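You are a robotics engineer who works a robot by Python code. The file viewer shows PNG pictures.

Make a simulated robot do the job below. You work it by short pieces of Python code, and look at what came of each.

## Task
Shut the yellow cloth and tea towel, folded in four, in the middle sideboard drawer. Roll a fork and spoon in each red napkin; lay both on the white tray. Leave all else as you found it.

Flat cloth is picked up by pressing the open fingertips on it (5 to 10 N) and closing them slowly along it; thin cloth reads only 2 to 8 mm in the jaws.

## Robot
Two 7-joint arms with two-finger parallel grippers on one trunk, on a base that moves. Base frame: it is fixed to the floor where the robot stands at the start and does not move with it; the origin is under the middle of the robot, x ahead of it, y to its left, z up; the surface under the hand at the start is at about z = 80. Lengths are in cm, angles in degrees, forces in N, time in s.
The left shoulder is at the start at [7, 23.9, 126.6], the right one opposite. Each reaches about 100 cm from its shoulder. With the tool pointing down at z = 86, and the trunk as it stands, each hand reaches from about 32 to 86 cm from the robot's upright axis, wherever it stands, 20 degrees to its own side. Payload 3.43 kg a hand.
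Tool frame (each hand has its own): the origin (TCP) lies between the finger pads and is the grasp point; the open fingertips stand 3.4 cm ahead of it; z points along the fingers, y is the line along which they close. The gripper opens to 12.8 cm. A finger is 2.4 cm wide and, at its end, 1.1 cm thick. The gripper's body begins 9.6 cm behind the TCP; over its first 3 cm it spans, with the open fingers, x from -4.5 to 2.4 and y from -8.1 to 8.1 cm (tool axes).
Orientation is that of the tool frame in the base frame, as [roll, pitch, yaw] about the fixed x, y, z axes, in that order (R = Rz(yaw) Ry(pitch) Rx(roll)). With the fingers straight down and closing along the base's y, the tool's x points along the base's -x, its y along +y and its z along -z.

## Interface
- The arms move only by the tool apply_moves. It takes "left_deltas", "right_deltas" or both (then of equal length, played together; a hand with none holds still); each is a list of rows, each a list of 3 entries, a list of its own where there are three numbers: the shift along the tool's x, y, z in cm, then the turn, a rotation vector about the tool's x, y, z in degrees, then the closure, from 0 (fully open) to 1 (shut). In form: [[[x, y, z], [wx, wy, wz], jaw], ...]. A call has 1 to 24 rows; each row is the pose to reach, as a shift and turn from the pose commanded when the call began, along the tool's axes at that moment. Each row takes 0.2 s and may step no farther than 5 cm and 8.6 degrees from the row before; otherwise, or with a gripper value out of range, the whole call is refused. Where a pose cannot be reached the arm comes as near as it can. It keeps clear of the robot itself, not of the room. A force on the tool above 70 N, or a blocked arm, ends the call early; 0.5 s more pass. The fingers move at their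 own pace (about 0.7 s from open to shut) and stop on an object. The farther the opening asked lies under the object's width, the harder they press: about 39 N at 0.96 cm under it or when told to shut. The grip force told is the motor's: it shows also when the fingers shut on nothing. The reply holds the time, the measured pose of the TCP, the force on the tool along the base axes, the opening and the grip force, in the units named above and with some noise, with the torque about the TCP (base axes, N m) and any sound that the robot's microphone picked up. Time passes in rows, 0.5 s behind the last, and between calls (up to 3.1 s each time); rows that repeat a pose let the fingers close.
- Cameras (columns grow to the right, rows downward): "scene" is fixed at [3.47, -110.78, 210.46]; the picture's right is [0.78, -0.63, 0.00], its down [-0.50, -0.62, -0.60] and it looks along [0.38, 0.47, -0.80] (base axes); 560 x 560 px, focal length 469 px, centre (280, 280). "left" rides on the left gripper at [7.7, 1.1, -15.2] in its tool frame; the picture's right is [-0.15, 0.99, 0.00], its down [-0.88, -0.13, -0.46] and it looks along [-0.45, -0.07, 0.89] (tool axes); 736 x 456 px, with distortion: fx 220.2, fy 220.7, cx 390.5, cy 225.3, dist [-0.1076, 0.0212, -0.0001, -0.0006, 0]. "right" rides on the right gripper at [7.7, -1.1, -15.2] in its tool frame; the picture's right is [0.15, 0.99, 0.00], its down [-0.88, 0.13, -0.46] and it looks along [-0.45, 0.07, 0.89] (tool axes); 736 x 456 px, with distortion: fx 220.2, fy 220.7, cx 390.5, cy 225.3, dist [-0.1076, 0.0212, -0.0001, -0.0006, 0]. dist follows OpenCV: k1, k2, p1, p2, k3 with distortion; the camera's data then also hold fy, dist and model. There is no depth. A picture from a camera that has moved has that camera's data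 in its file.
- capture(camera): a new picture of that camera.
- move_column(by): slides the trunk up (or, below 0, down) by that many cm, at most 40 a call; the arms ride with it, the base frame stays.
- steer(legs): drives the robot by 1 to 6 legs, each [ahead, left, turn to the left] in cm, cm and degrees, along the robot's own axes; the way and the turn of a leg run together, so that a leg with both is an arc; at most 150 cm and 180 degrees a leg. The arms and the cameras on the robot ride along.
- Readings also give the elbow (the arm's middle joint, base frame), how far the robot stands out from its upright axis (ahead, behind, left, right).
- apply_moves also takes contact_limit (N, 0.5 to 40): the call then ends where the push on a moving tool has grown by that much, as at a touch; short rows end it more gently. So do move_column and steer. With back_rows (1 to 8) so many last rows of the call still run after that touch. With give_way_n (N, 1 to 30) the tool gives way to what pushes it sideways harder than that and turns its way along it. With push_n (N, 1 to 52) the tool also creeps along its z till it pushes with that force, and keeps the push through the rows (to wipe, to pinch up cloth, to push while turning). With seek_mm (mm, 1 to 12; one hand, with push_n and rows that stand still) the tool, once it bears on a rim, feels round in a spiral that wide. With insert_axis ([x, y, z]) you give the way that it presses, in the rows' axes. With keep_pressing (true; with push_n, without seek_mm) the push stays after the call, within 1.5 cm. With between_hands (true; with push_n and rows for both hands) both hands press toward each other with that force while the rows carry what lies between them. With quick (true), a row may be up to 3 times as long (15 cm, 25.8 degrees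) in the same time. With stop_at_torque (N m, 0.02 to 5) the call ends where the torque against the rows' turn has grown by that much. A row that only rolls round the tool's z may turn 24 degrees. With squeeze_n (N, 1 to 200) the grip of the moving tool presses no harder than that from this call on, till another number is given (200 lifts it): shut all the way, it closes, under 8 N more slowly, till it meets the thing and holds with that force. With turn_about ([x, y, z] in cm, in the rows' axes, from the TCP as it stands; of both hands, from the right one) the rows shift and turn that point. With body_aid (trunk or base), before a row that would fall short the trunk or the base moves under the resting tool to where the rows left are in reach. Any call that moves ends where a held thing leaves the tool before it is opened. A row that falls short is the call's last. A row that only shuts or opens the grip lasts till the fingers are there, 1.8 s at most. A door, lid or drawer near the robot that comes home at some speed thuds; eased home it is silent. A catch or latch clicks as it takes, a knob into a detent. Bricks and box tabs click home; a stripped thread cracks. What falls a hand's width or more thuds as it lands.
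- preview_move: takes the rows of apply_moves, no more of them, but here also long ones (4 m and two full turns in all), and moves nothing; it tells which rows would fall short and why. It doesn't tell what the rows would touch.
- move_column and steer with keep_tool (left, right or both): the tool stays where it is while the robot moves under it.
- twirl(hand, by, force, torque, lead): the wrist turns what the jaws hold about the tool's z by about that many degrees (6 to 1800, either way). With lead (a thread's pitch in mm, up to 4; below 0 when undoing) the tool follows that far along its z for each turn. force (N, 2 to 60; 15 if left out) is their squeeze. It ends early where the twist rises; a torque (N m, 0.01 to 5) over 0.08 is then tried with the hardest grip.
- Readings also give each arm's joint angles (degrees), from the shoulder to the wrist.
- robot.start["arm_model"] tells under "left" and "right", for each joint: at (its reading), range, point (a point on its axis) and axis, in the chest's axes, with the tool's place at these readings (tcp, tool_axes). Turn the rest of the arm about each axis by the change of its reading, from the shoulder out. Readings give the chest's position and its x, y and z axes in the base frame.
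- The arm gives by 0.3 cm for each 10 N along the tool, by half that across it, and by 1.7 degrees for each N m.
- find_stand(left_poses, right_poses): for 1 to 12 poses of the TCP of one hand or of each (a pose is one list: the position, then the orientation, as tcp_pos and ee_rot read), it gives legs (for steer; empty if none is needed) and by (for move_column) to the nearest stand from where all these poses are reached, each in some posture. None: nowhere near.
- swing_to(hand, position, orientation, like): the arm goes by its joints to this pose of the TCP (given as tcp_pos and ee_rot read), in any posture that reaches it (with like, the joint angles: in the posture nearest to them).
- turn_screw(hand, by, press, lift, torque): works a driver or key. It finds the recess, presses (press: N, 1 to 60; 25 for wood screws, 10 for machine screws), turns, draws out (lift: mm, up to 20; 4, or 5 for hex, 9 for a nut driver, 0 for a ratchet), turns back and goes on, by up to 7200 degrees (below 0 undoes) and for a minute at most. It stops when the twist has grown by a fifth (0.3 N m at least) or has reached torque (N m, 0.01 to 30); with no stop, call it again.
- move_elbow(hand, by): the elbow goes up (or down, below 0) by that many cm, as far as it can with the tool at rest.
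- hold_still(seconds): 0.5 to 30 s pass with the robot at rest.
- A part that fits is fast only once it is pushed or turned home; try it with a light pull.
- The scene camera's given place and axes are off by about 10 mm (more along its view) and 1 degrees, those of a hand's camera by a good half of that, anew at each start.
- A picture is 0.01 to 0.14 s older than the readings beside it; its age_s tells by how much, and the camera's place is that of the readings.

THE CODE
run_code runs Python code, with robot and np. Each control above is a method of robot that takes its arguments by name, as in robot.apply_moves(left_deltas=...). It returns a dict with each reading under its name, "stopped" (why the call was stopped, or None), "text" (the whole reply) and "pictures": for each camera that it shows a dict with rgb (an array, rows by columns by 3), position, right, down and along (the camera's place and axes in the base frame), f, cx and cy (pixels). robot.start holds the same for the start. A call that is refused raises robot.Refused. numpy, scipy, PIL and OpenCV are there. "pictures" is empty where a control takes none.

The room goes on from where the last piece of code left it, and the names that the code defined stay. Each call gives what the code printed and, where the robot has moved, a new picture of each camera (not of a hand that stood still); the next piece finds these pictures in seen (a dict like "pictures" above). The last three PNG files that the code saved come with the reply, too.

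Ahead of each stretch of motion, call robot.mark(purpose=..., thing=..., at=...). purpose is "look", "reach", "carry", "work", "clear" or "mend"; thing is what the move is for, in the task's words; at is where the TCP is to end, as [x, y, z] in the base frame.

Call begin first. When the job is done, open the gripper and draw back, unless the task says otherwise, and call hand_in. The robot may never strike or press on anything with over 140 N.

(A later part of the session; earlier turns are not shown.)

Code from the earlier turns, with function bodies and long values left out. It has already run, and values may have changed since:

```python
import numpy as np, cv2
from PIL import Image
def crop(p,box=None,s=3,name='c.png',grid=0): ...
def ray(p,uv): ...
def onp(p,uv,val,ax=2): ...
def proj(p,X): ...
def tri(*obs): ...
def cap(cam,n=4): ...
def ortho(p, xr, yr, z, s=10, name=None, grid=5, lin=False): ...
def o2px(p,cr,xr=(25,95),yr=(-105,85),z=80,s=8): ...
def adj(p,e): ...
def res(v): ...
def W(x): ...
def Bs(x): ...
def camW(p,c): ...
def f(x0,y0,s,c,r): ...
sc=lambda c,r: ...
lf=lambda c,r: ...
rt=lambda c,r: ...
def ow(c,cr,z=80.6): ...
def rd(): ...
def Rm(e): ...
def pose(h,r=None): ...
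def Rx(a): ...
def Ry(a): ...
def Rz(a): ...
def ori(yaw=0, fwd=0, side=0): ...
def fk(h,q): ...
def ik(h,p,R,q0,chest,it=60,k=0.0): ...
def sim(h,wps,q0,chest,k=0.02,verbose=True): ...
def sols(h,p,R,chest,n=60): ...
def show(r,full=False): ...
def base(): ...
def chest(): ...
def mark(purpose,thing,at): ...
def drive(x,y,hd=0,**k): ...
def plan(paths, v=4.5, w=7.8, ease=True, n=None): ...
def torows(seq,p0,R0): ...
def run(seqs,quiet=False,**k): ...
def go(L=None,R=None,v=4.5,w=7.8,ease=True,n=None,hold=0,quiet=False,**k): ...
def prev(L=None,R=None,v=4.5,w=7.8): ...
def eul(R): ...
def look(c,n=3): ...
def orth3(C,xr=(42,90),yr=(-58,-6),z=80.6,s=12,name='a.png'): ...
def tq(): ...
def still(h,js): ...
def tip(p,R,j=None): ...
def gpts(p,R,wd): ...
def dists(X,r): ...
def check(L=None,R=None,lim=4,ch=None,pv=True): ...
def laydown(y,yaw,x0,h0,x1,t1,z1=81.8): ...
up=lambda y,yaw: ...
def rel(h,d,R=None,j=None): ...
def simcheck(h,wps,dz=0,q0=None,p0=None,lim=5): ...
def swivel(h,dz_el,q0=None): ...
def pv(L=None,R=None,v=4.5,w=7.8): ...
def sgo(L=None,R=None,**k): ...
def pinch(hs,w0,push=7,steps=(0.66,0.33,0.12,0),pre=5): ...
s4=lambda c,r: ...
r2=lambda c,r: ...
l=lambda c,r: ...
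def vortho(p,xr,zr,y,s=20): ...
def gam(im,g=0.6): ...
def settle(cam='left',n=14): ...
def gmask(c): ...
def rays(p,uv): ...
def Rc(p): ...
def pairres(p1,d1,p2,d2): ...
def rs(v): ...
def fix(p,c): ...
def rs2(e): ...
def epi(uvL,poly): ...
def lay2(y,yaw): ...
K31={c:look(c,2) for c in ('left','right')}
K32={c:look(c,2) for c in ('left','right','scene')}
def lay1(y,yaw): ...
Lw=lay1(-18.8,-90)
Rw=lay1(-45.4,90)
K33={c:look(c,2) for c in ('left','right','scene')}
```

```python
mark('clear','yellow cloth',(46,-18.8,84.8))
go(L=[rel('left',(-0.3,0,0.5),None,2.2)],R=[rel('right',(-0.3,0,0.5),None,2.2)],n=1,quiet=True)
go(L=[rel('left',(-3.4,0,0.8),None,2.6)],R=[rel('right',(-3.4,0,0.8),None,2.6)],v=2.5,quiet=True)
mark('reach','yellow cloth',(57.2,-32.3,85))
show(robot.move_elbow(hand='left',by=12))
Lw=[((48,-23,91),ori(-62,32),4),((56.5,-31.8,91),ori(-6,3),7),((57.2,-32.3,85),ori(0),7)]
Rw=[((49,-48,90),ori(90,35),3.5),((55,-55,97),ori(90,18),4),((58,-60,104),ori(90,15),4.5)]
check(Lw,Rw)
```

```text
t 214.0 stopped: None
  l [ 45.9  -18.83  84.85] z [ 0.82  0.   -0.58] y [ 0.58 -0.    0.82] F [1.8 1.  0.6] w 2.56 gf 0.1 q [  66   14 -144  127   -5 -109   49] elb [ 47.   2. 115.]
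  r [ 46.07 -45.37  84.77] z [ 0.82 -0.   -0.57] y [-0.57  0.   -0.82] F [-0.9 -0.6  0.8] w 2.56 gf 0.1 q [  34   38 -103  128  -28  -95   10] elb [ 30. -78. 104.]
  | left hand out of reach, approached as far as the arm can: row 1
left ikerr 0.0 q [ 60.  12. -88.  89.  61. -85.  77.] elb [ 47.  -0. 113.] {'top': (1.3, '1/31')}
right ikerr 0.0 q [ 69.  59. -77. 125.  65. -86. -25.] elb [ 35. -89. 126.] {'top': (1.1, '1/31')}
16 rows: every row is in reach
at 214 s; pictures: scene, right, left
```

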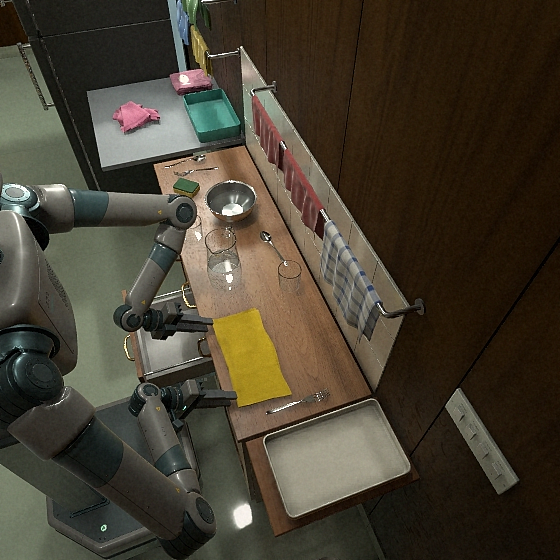

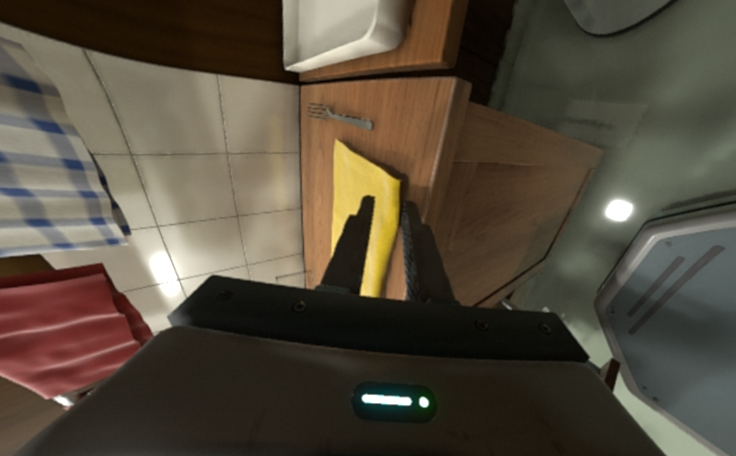

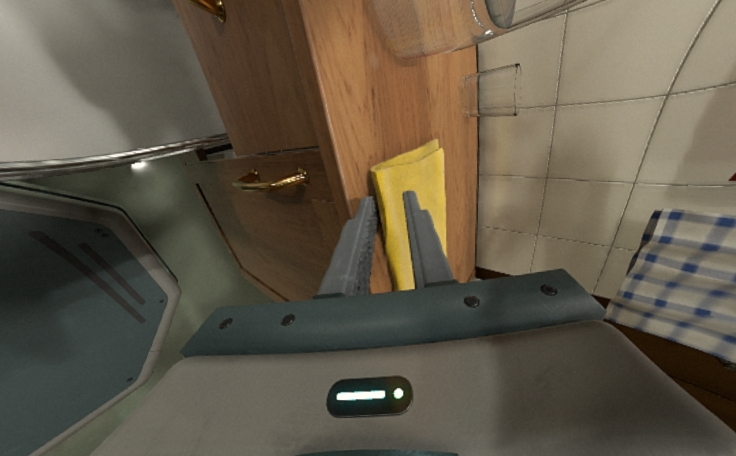

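```python
go(Lw,Rw)
K34={c:look(c,3) for c in ('left','scene')}
orth3(K34,xr=(42,74),z=80.7,s=16)
```

```text
t 218.0 stopped: None
  l [ 57.33 -32.38  85.03] z [-0. -0. -1.] y [ 0.  1. -0.] F [0.  0.  1.4] w 6.85 gf 0.1 q [ 57  12 -83  90  58 -89  75] elb [ 46.  -0. 111.]
  r [ 57.89 -60.05 104.02] z [ 0.26 -0.   -0.96] y [-0.96  0.   -0.26] F [-0.2 -0.1 -0.1] w 4.45 gf 0.2 q [ 69  59 -76 126  65 -87 -24] elb [ 35. -89. 126.]
  | left joints allow a turn about the tool's z of: [260.0, -130.0]
  | right joints allow a turn about the tool's z of: [210.0, -150.0]
at 218 s; pictures: scene, right, left, a.png
```

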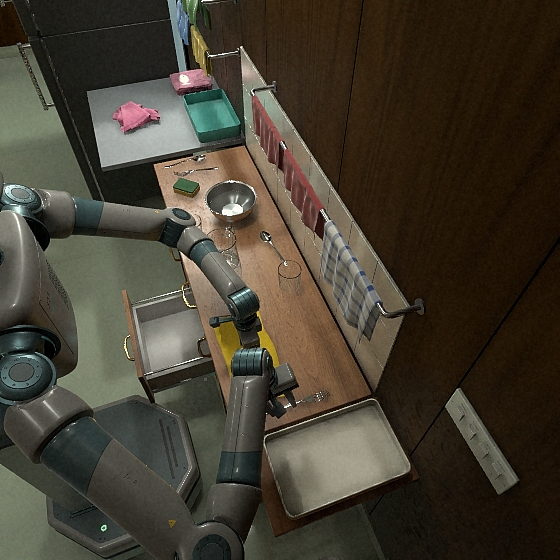

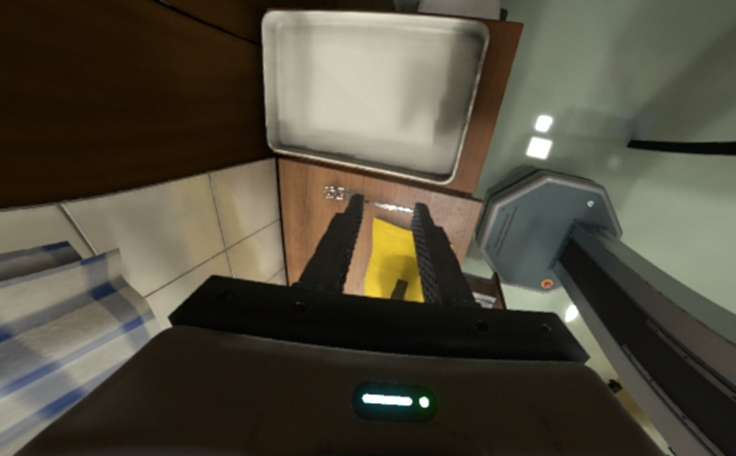

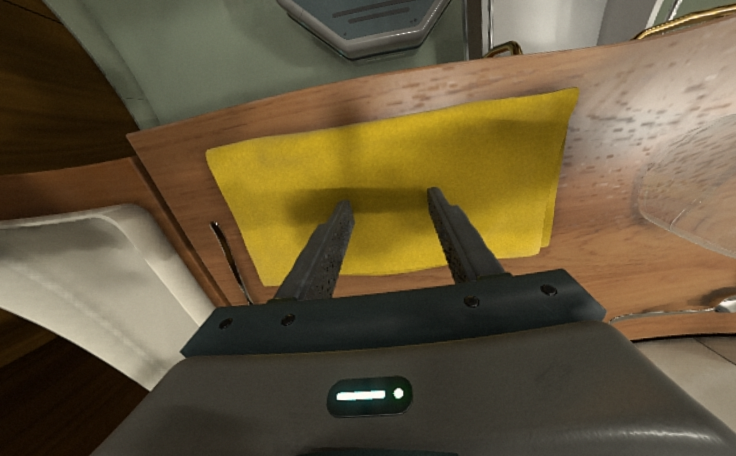

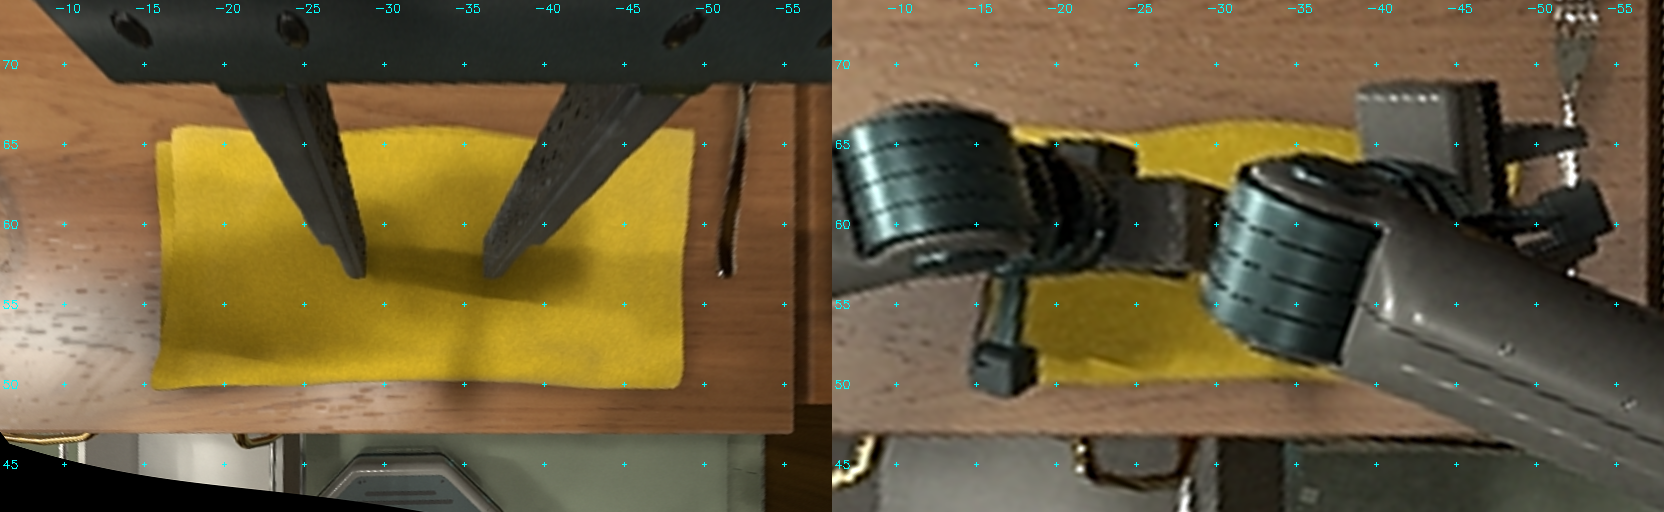

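```python
mark('work','yellow cloth',(56.6,-32.1,84))
go(L=[((56.6,-32.1,84.4),ori(0),7)],n=1,quiet=True)
pinch(['left'],7,push=7,steps=(0.66,0.33,0.12,0),pre=4)
K35={c:look(c,2) for c in ('left',)}
crop(K35['left'],(180,60,600,320),3,'a.png')
if rd()['left_gripper_width']>0.7:
    sgo(L=[((56.6,-32.1,92),ori(0),0),((55.5,-32,100),ori(0),0)],v=2.2)
    K36={c:look(c,2) for c in ('left','scene')}
    crop(K36['left'],(250,80,530,300),4,'b.png')
```

```text
t 222.4 stopped: None
  l [ 56.57 -32.11  84.06] z [ 0.01 -0.01 -1.  ] y [ 0.    1.   -0.01] F [ 0.7 -0.2  7.5] w 1.02 gf 36.3 q [ 55  13 -83  91  56 -88  76] elb [ 45.   0. 110.]
  r [ 57.85 -60.03 104.  ] z [ 0.26 -0.   -0.96] y [-0.96  0.   -0.26] F [-0.3 -0.1 -0.1] w 4.45 gf 0.0 q [ 69  59 -76 126  65 -87 -24] elb [ 35. -89. 126.]
  | left joints allow a turn about the tool's z of: [260.0, -130.0]
t 224.8 stopped: None
  l [ 55.54 -32.04  99.7 ] z [-0.    0.01 -1.  ] y [-0.01  1.    0.01] F [-0.5  0.2 -0.3] w 0.93 gf 33.7 q [  68   14  -79  104   70 -100   86] elb [ 49.   1. 119.]
  r [ 57.88 -60.03 103.99] z [ 0.26 -0.   -0.96] y [-0.96  0.   -0.26] F [-0.4 -0.1 -0.1] w 4.45 gf 0.2 q [ 69  59 -76 126  65 -87 -24] elb [ 35. -89. 126.]
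  | left joints allow a turn about the tool's z of: [260.0, -90.0]
at 226 s; pictures: scene, left, a.png, b.png
```

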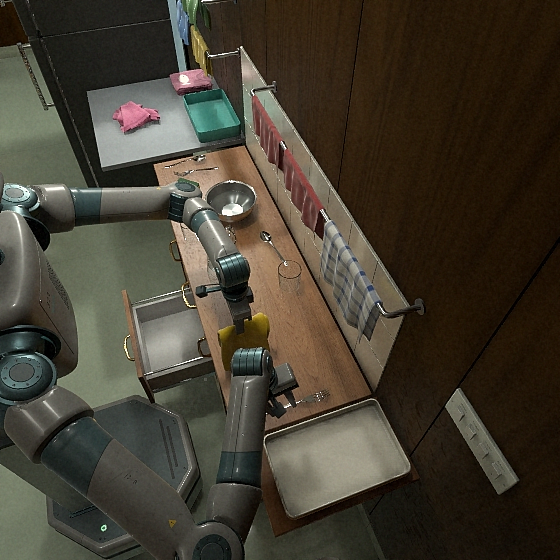

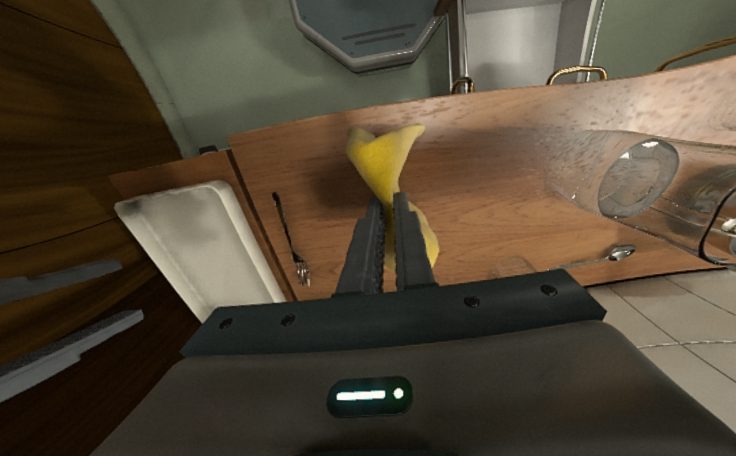

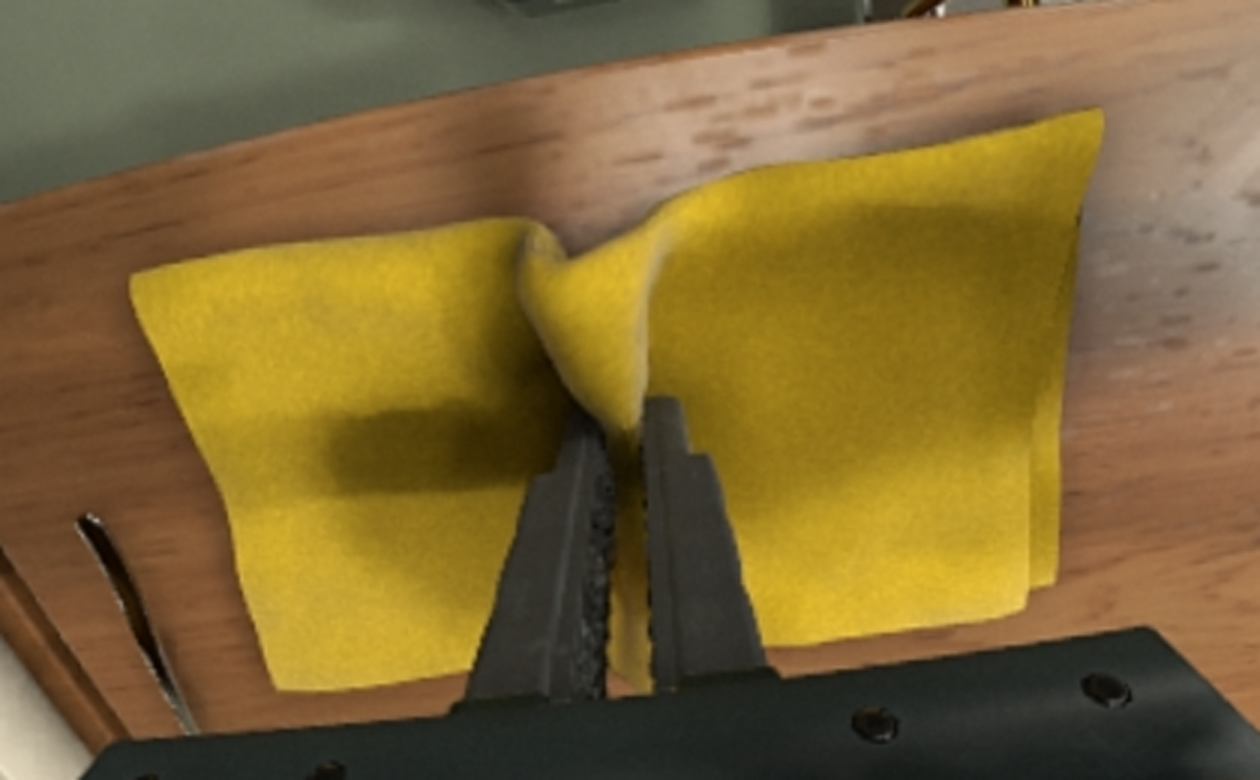

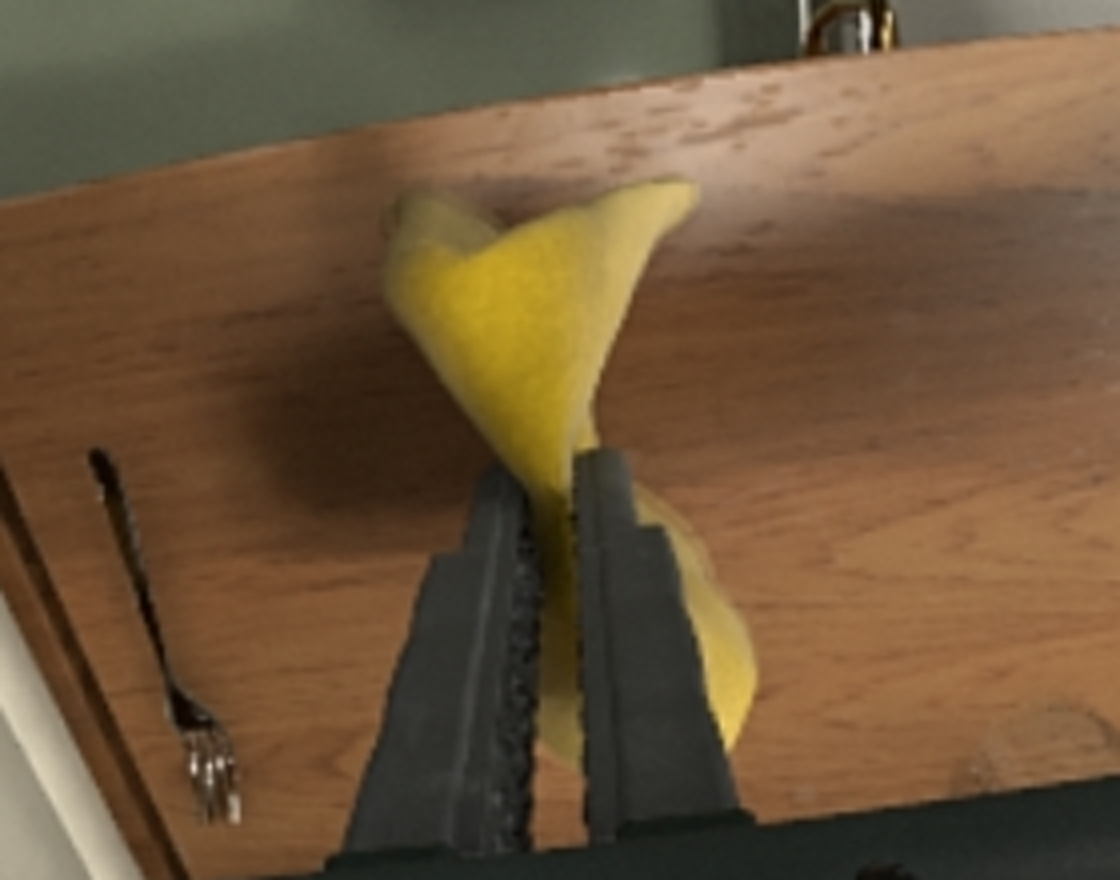

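```python
Lw=[((45,-30,100),ori(0),0),((37,-25,93),ori(0,0,5),0),((34,-12,82),ori(0,0,25),0),((33.5,3,74),ori(0,0,52),0),((33.5,13,68),ori(0,0,68),0)]
Rw=[((59,-61,110),ori(90,18),4.5),((60,-61,116),ori(90,22),4.5),((61,-60,122),ori(90,26),4.5),((62,-59,127),ori(90,30),4.5),((62,-58,131),ori(90,32),4.5)]
check(Lw,Rw)
```

```text
left ikerr 0.0 q [  42.   28. -125.   83.   39. -109.   96.] elb [ 35.  11. 104.] {}
right ikerr 0.0 q [  94.   54.  -64.  124.   78. -102.  -24.] elb [ 39. -87. 137.] {}
17 rows: every row is in reach
at 227 s; pictures: scene
```

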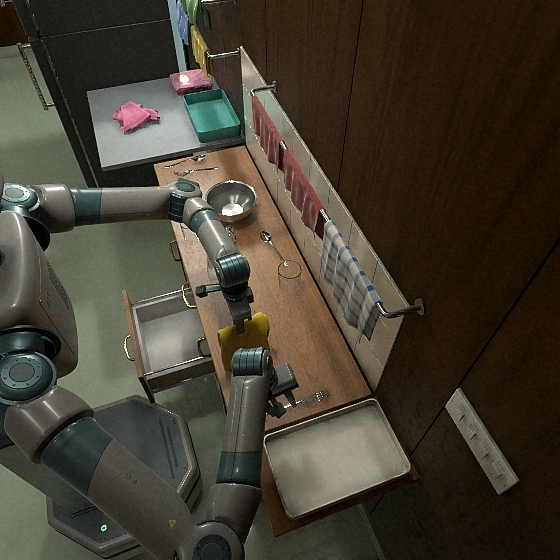

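```python
mark('carry','yellow cloth',(33.5,13,55))
go(Lw,Rw,v=3.6,quiet=True)
show(robot.move_column(by=-13))
settle()
K37={c:look(c,3) for c in ('left','scene')}
crop(K37['left'],(250,60,530,300),4,'a.png'); crop(gam(K37['scene']['rgb']),(110,260,240,410),6,'b.png',10)
```

```text
t 234.5 stopped: None
  l [33.45 13.01 55.04] z [-0.    0.93 -0.38] y [0.   0.38 0.93] F [-0.4  0.3 -0.9] w 0.86 gf 30.1 q [  47   25 -134   84   46 -105  101] elb [37. 10. 92.]
  r [ 62.06 -58.04 118.07] z [ 0.53  0.   -0.85] y [-0.85  0.   -0.53] F [-0.7 -0.8  0.4] w 4.45 gf 0.1 q [  94   54  -64  124   78 -102  -24] elb [ 39. -87. 124.]
settle 4 0 None
at 236 s; pictures: scene, right, left, a.png, b.png
```

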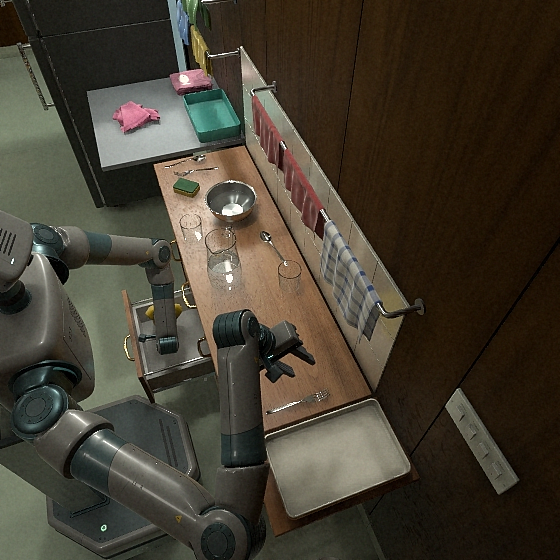

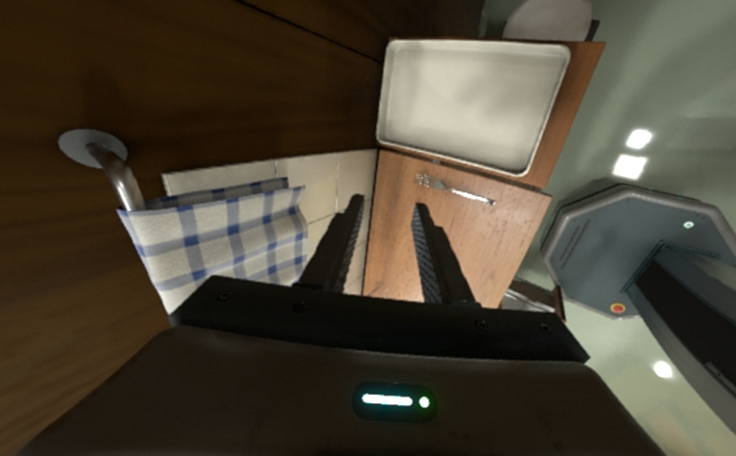

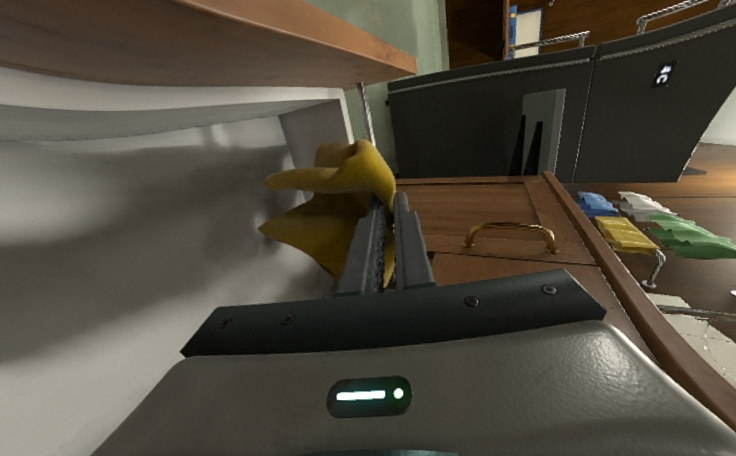

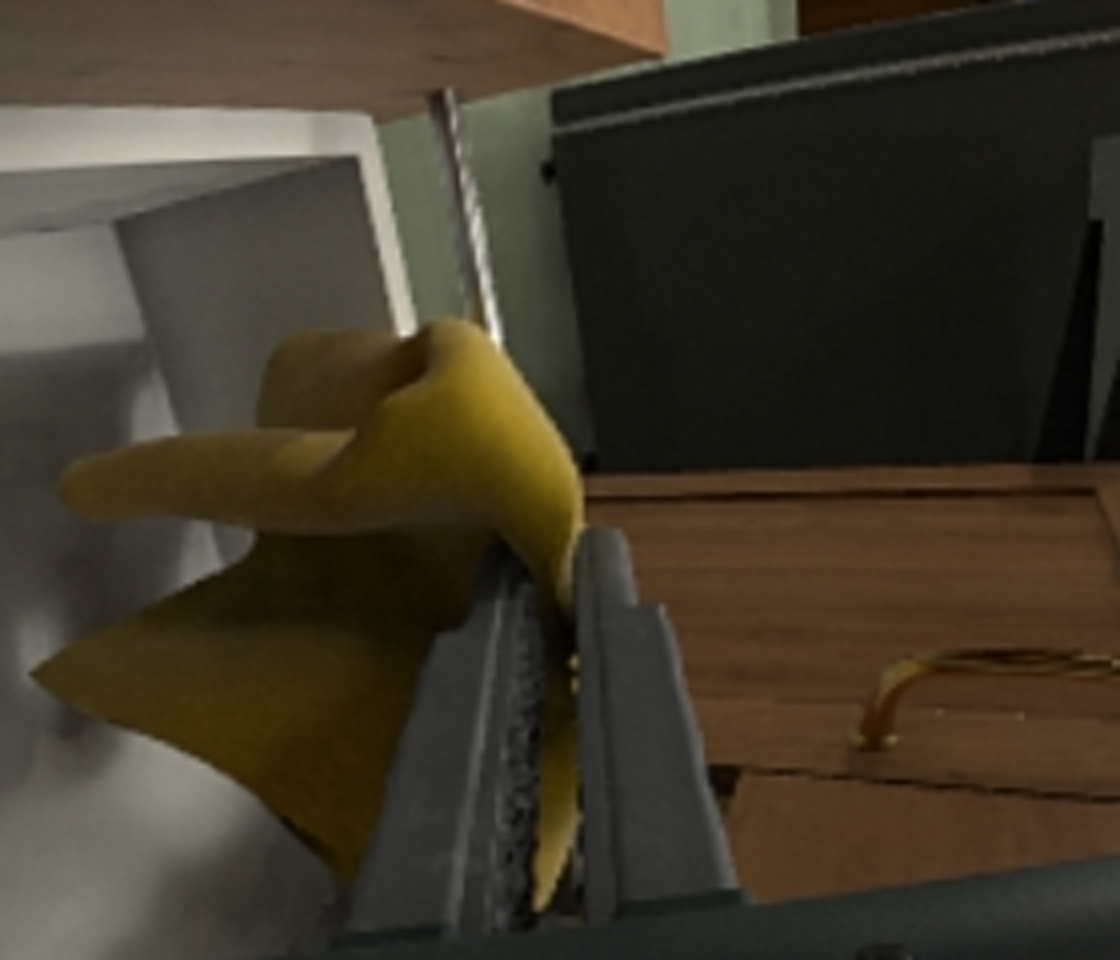

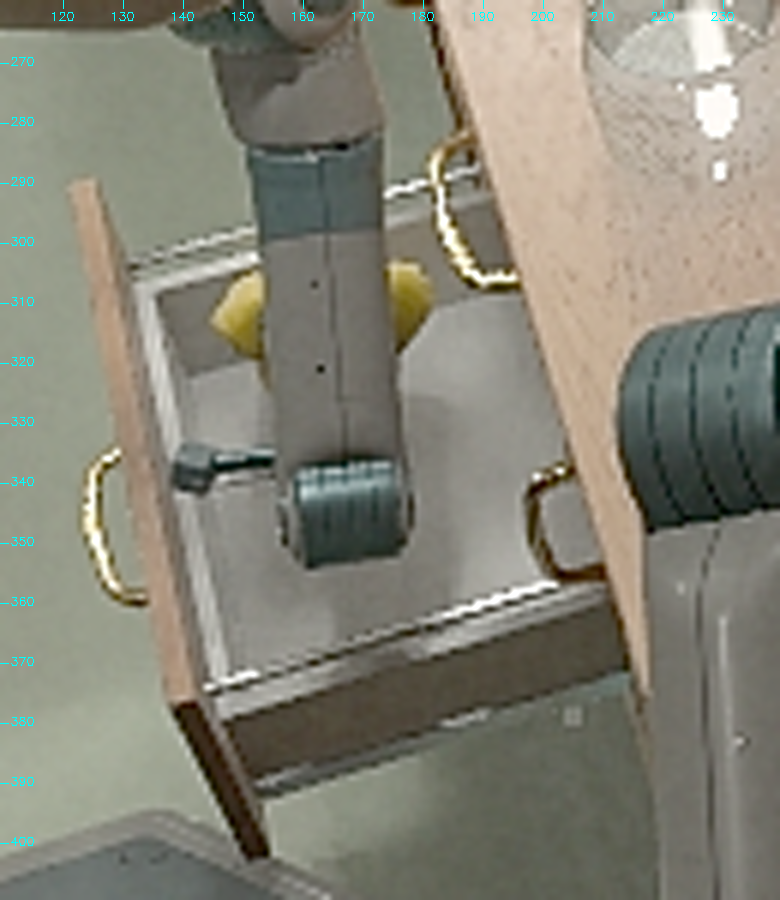

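```python
Lw=[tip((33.2,19.5,53.5),ori(0,0,35),0),tip((33,21,52),ori(0,0,0),0)]
check(Lw)
mark('carry','yellow cloth',Lw[-1][0])
sgo(Lw,v=2.5,w=6)
settle()
K38={c:look(c,3) for c in ('left','scene')}
crop(K38['left'],(270,70,510,310),4,'a.png'); Image.fromarray(gam(vortho(K38['scene'],(20,48),(32,60),21,30))).save('b.png')
```

```text
left ikerr 0.0 q [  66.   65. -141.   98.   42.  -25.   70.] elb [ 27.  31. 111.] {'tophandle': (2.8, '4/18')}
10 rows: every row is in reach
t 238.8 stopped: None
  l [33.06 21.08 55.34] z [ 0.    0.01 -1.  ] y [0.   1.   0.01] F [ 0.4 -0.3  0.6] w 0.86 gf 31.5 q [  54   69 -123   99   46  -30   59] elb [ 23.  33. 109.]
  r [ 62.1  -57.89 118.02] z [ 0.53  0.   -0.85] y [-0.85  0.   -0.53] F [-0.6 -0.6  0.4] w 4.45 gf 0.1 q [  94   54  -64  124   78 -102  -24] elb [ 39. -87. 124.]
  | left joints allow a turn about the tool's z of: [250.0, -130.0]
settle 4 0 None
at 240 s; pictures: scene, left, a.png, b.png
```

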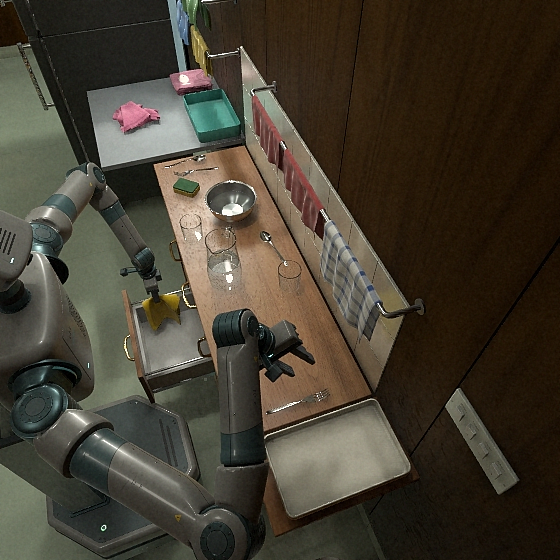

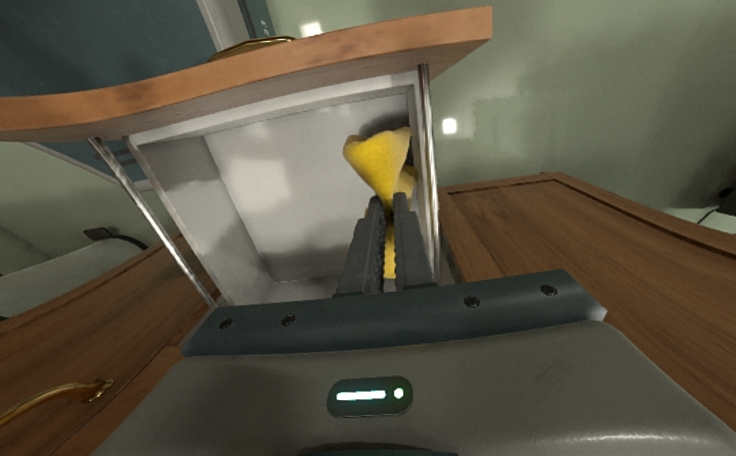

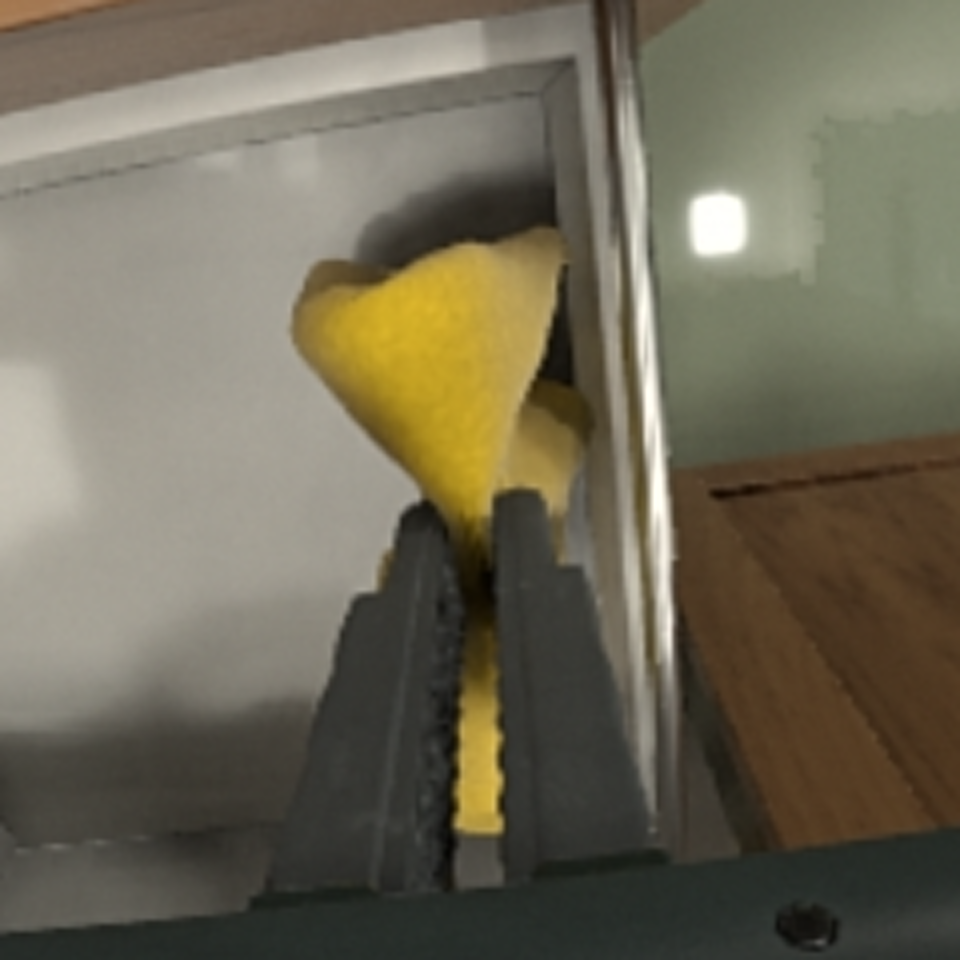

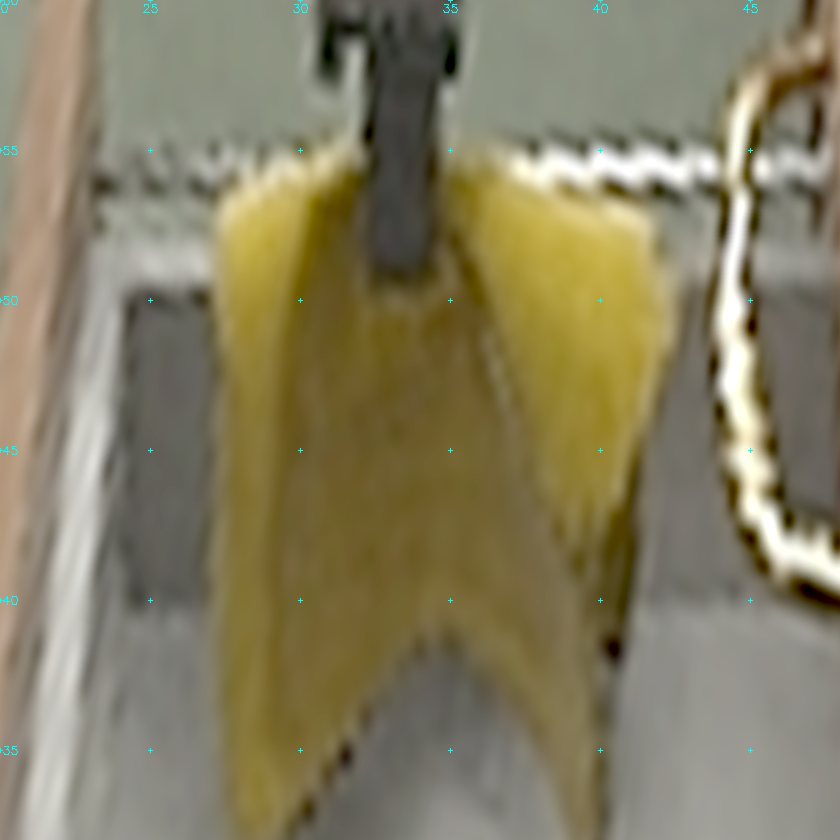

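```python
La=[tip((33.4,8,52),ori(0),0),tip((33.4,-5.2,50.5),ori(0),0)]
Lb=[tip((33.4,-4.3,47.2),ori(0),0),tip((33.4,-1,45),ori(0),0),tip((33.4,2.5,43.3),ori(0,0,-4),0)]
Lc=[tip((33.4,7.3,39.3),ori(0,0,-12),0),tip((33.4,11.8,35.9),ori(0,0,-17),0)]
check(La+Lb+Lc)
mark('carry','yellow cloth',Lc[-1][0])
sgo(La,v=2.6,quiet=True)
settle()
sgo(Lb,v=1.3,w=4)
K39={c:look(c,2) for c in ('left','scene')}
crop(K39['left'],(250,70,510,310),4,'a.png'); crop(gam(K39['scene']['rgb']),(110,280,240,410),7,'b.png',10)
```

```text
left ikerr 0.0 q [  46.   40. -147.   62.   48.   13.   82.] elb [32. 20. 96.] {'tophandle': (3.1, '19/27'), 'dR': (2.7, '15/27'), 'dfront': (1.0, '27/27'), 'dfloor': (1.8, '27/27'), 'dL': (1.2, '27/27')}
13 rows: every row is in reach
settle 3 0 None
t 246.4 stopped: None
  l [33.48  2.77 46.64] z [-0.   -0.07 -1.  ] y [ 0.    1.   -0.07] F [ 0.6 -0.1  0.5] w 0.86 gf 31.1 q [  40   49 -114   95   33  -37   80] elb [28. 24. 97.]
  r [ 62.08 -57.95 118.03] z [ 0.53  0.   -0.85] y [-0.85  0.   -0.53] F [-0.6 -0.6  0.7] w 4.45 gf 0.0 q [  94   54  -64  124   78 -102  -24] elb [ 39. -87. 124.]
  | left joints allow a turn about the tool's z of: [280.0, -200.0]
at 247 s; pictures: scene, left, a.png, b.png
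```

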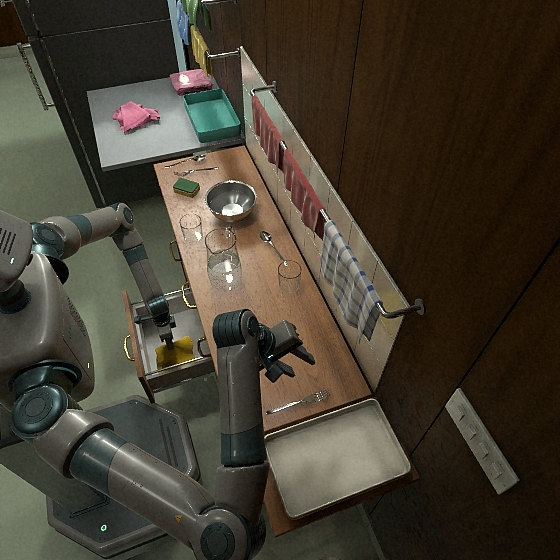

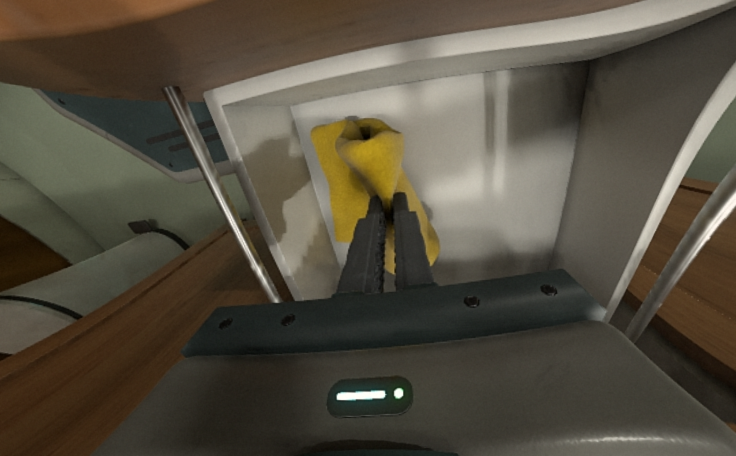

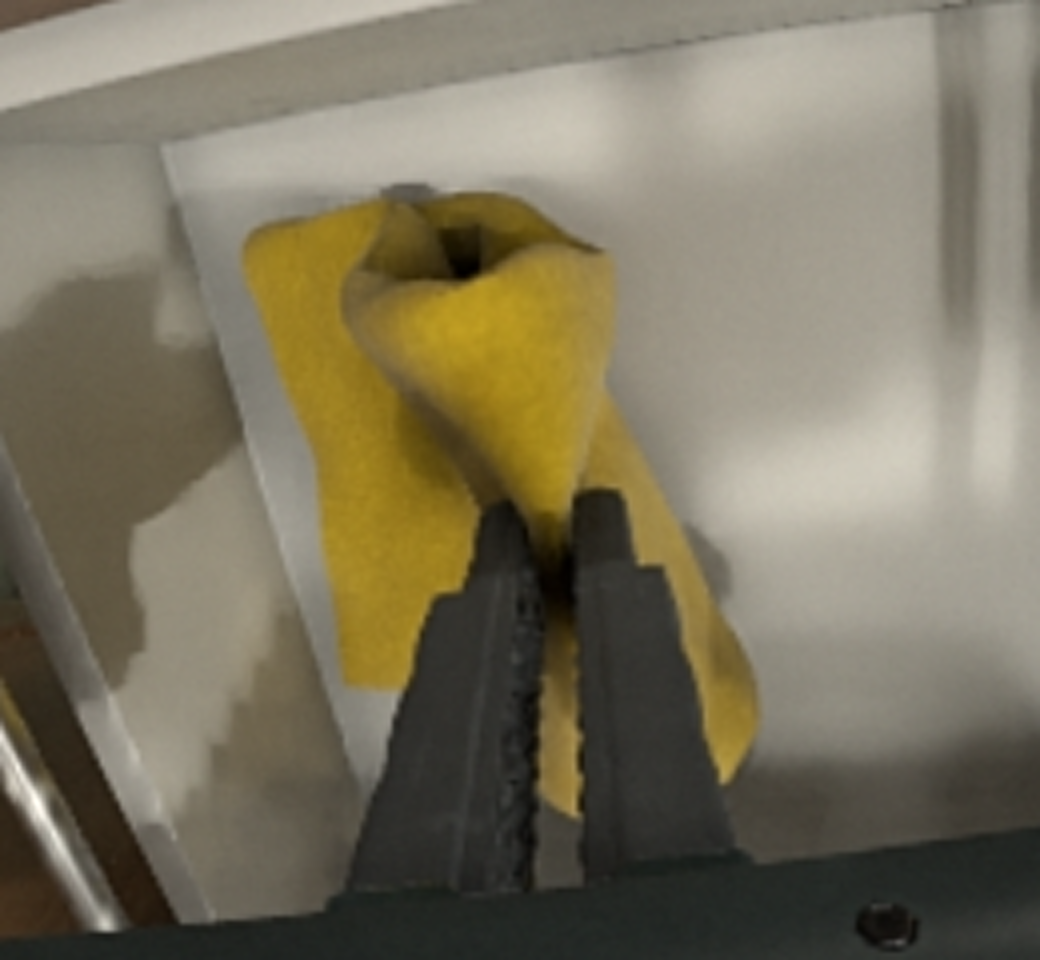

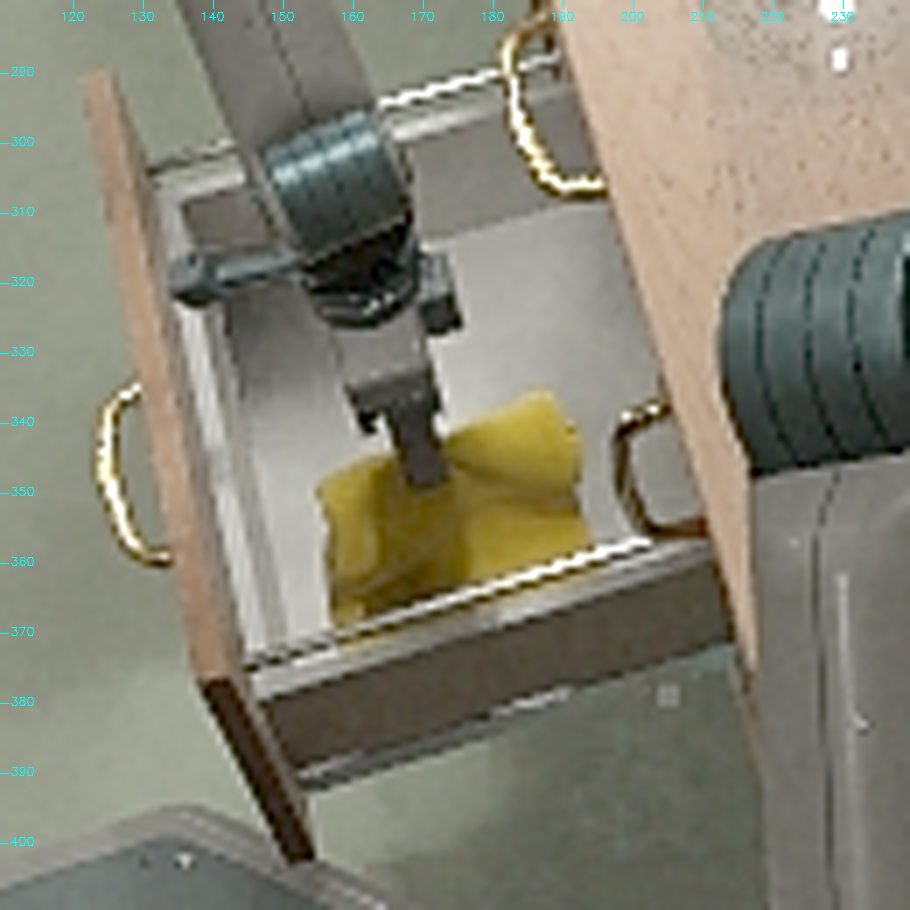

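```python
K39['left']=look('left',6)
a=ortho(K39['left'],(21,44),(-10,8),34.2,45); Image.fromarray(a).save('a.png')
im=K39['left']['rgb'][105:175,300:420].astype(float); crop(np.clip((im-10)*1.7,0,255).astype(np.uint8),None,11,'b.png'); print(K39['left']['position'])
```

```text
[26.06  5.08 61.67]
at 247 s; pictures: a.png, b.png
```

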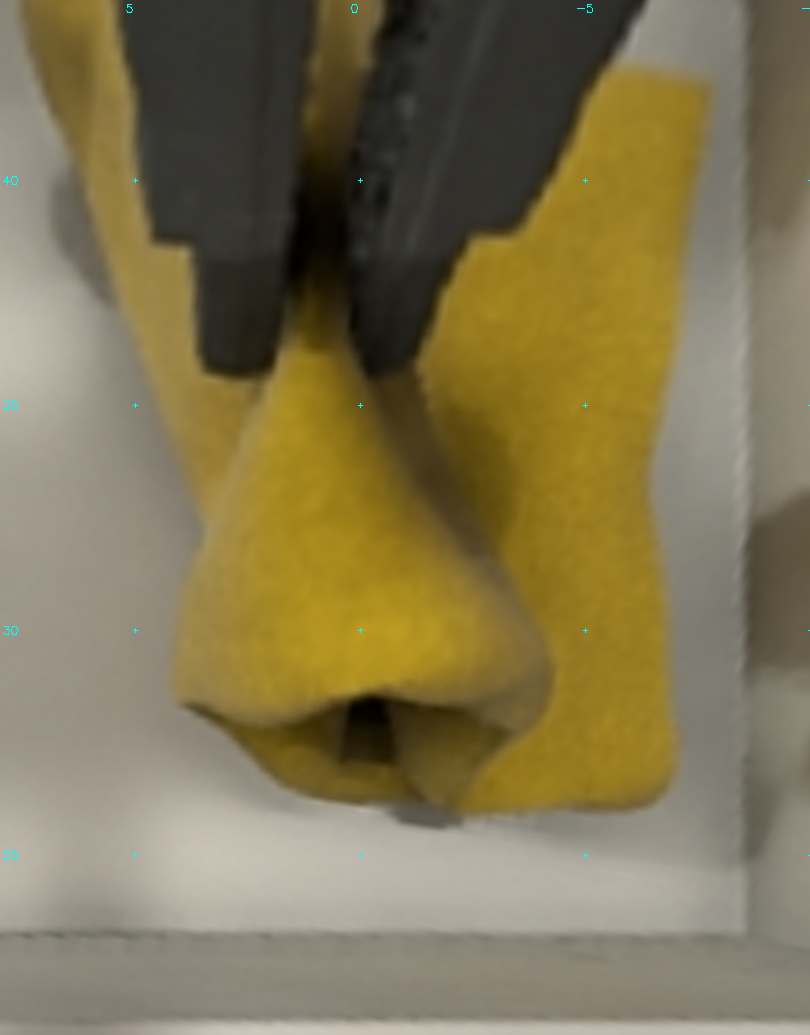

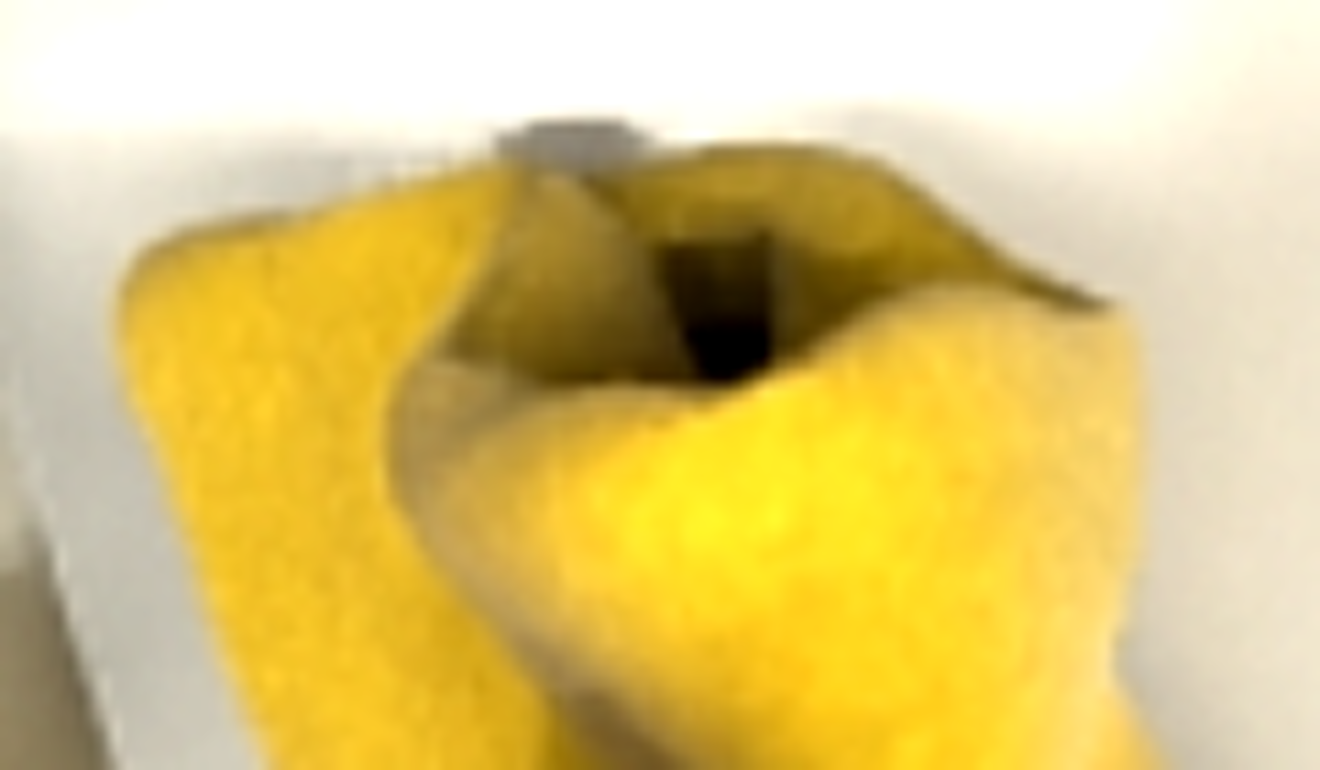

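```python
Lc=[tip((33.7,7.3,39.6),ori(0,0,-13),0),tip((33.9,11.4,36.0),ori(0,0,-19),0)]
check(Lc,pv=False)
sgo(Lc,v=1.6,w=4)
K40={c:look(c,4) for c in ('left','scene')}
Image.fromarray(np.hstack([ortho(K40[c],(20,48),(-10,20),34.6,28) for c in K40])).save('a.png')
```

```text
left ikerr 0.0 q [  46.   39. -147.   60.   43.   16.   87.] elb [32. 19. 95.] {'tophandle': (3.5, '1/8'), 'dfront': (1.5, '8/8'), 'dfloor': (1.8, '8/8'), 'dL': (1.0, '8/8')}
t 248.8 stopped: None
  l [33.92 12.47 39.25] z [ 0.   -0.32 -0.95] y [ 0.    0.95 -0.32] F [-0.   0.3  0.9] w 0.9 gf 31.7 q [  46   40 -146   62   44   15   85] elb [32. 20. 96.]
  r [ 62.07 -57.92 118.06] z [ 0.53  0.   -0.85] y [-0.85  0.   -0.53] F [-0.9 -0.7  0.5] w 4.45 gf 0.1 q [  94   54  -64  124   78 -102  -24] elb [ 39. -87. 124.]
  | left joints allow a turn about the tool's z of: [340.0, -90.0]
at 249 s; pictures: scene, left, a.png
```

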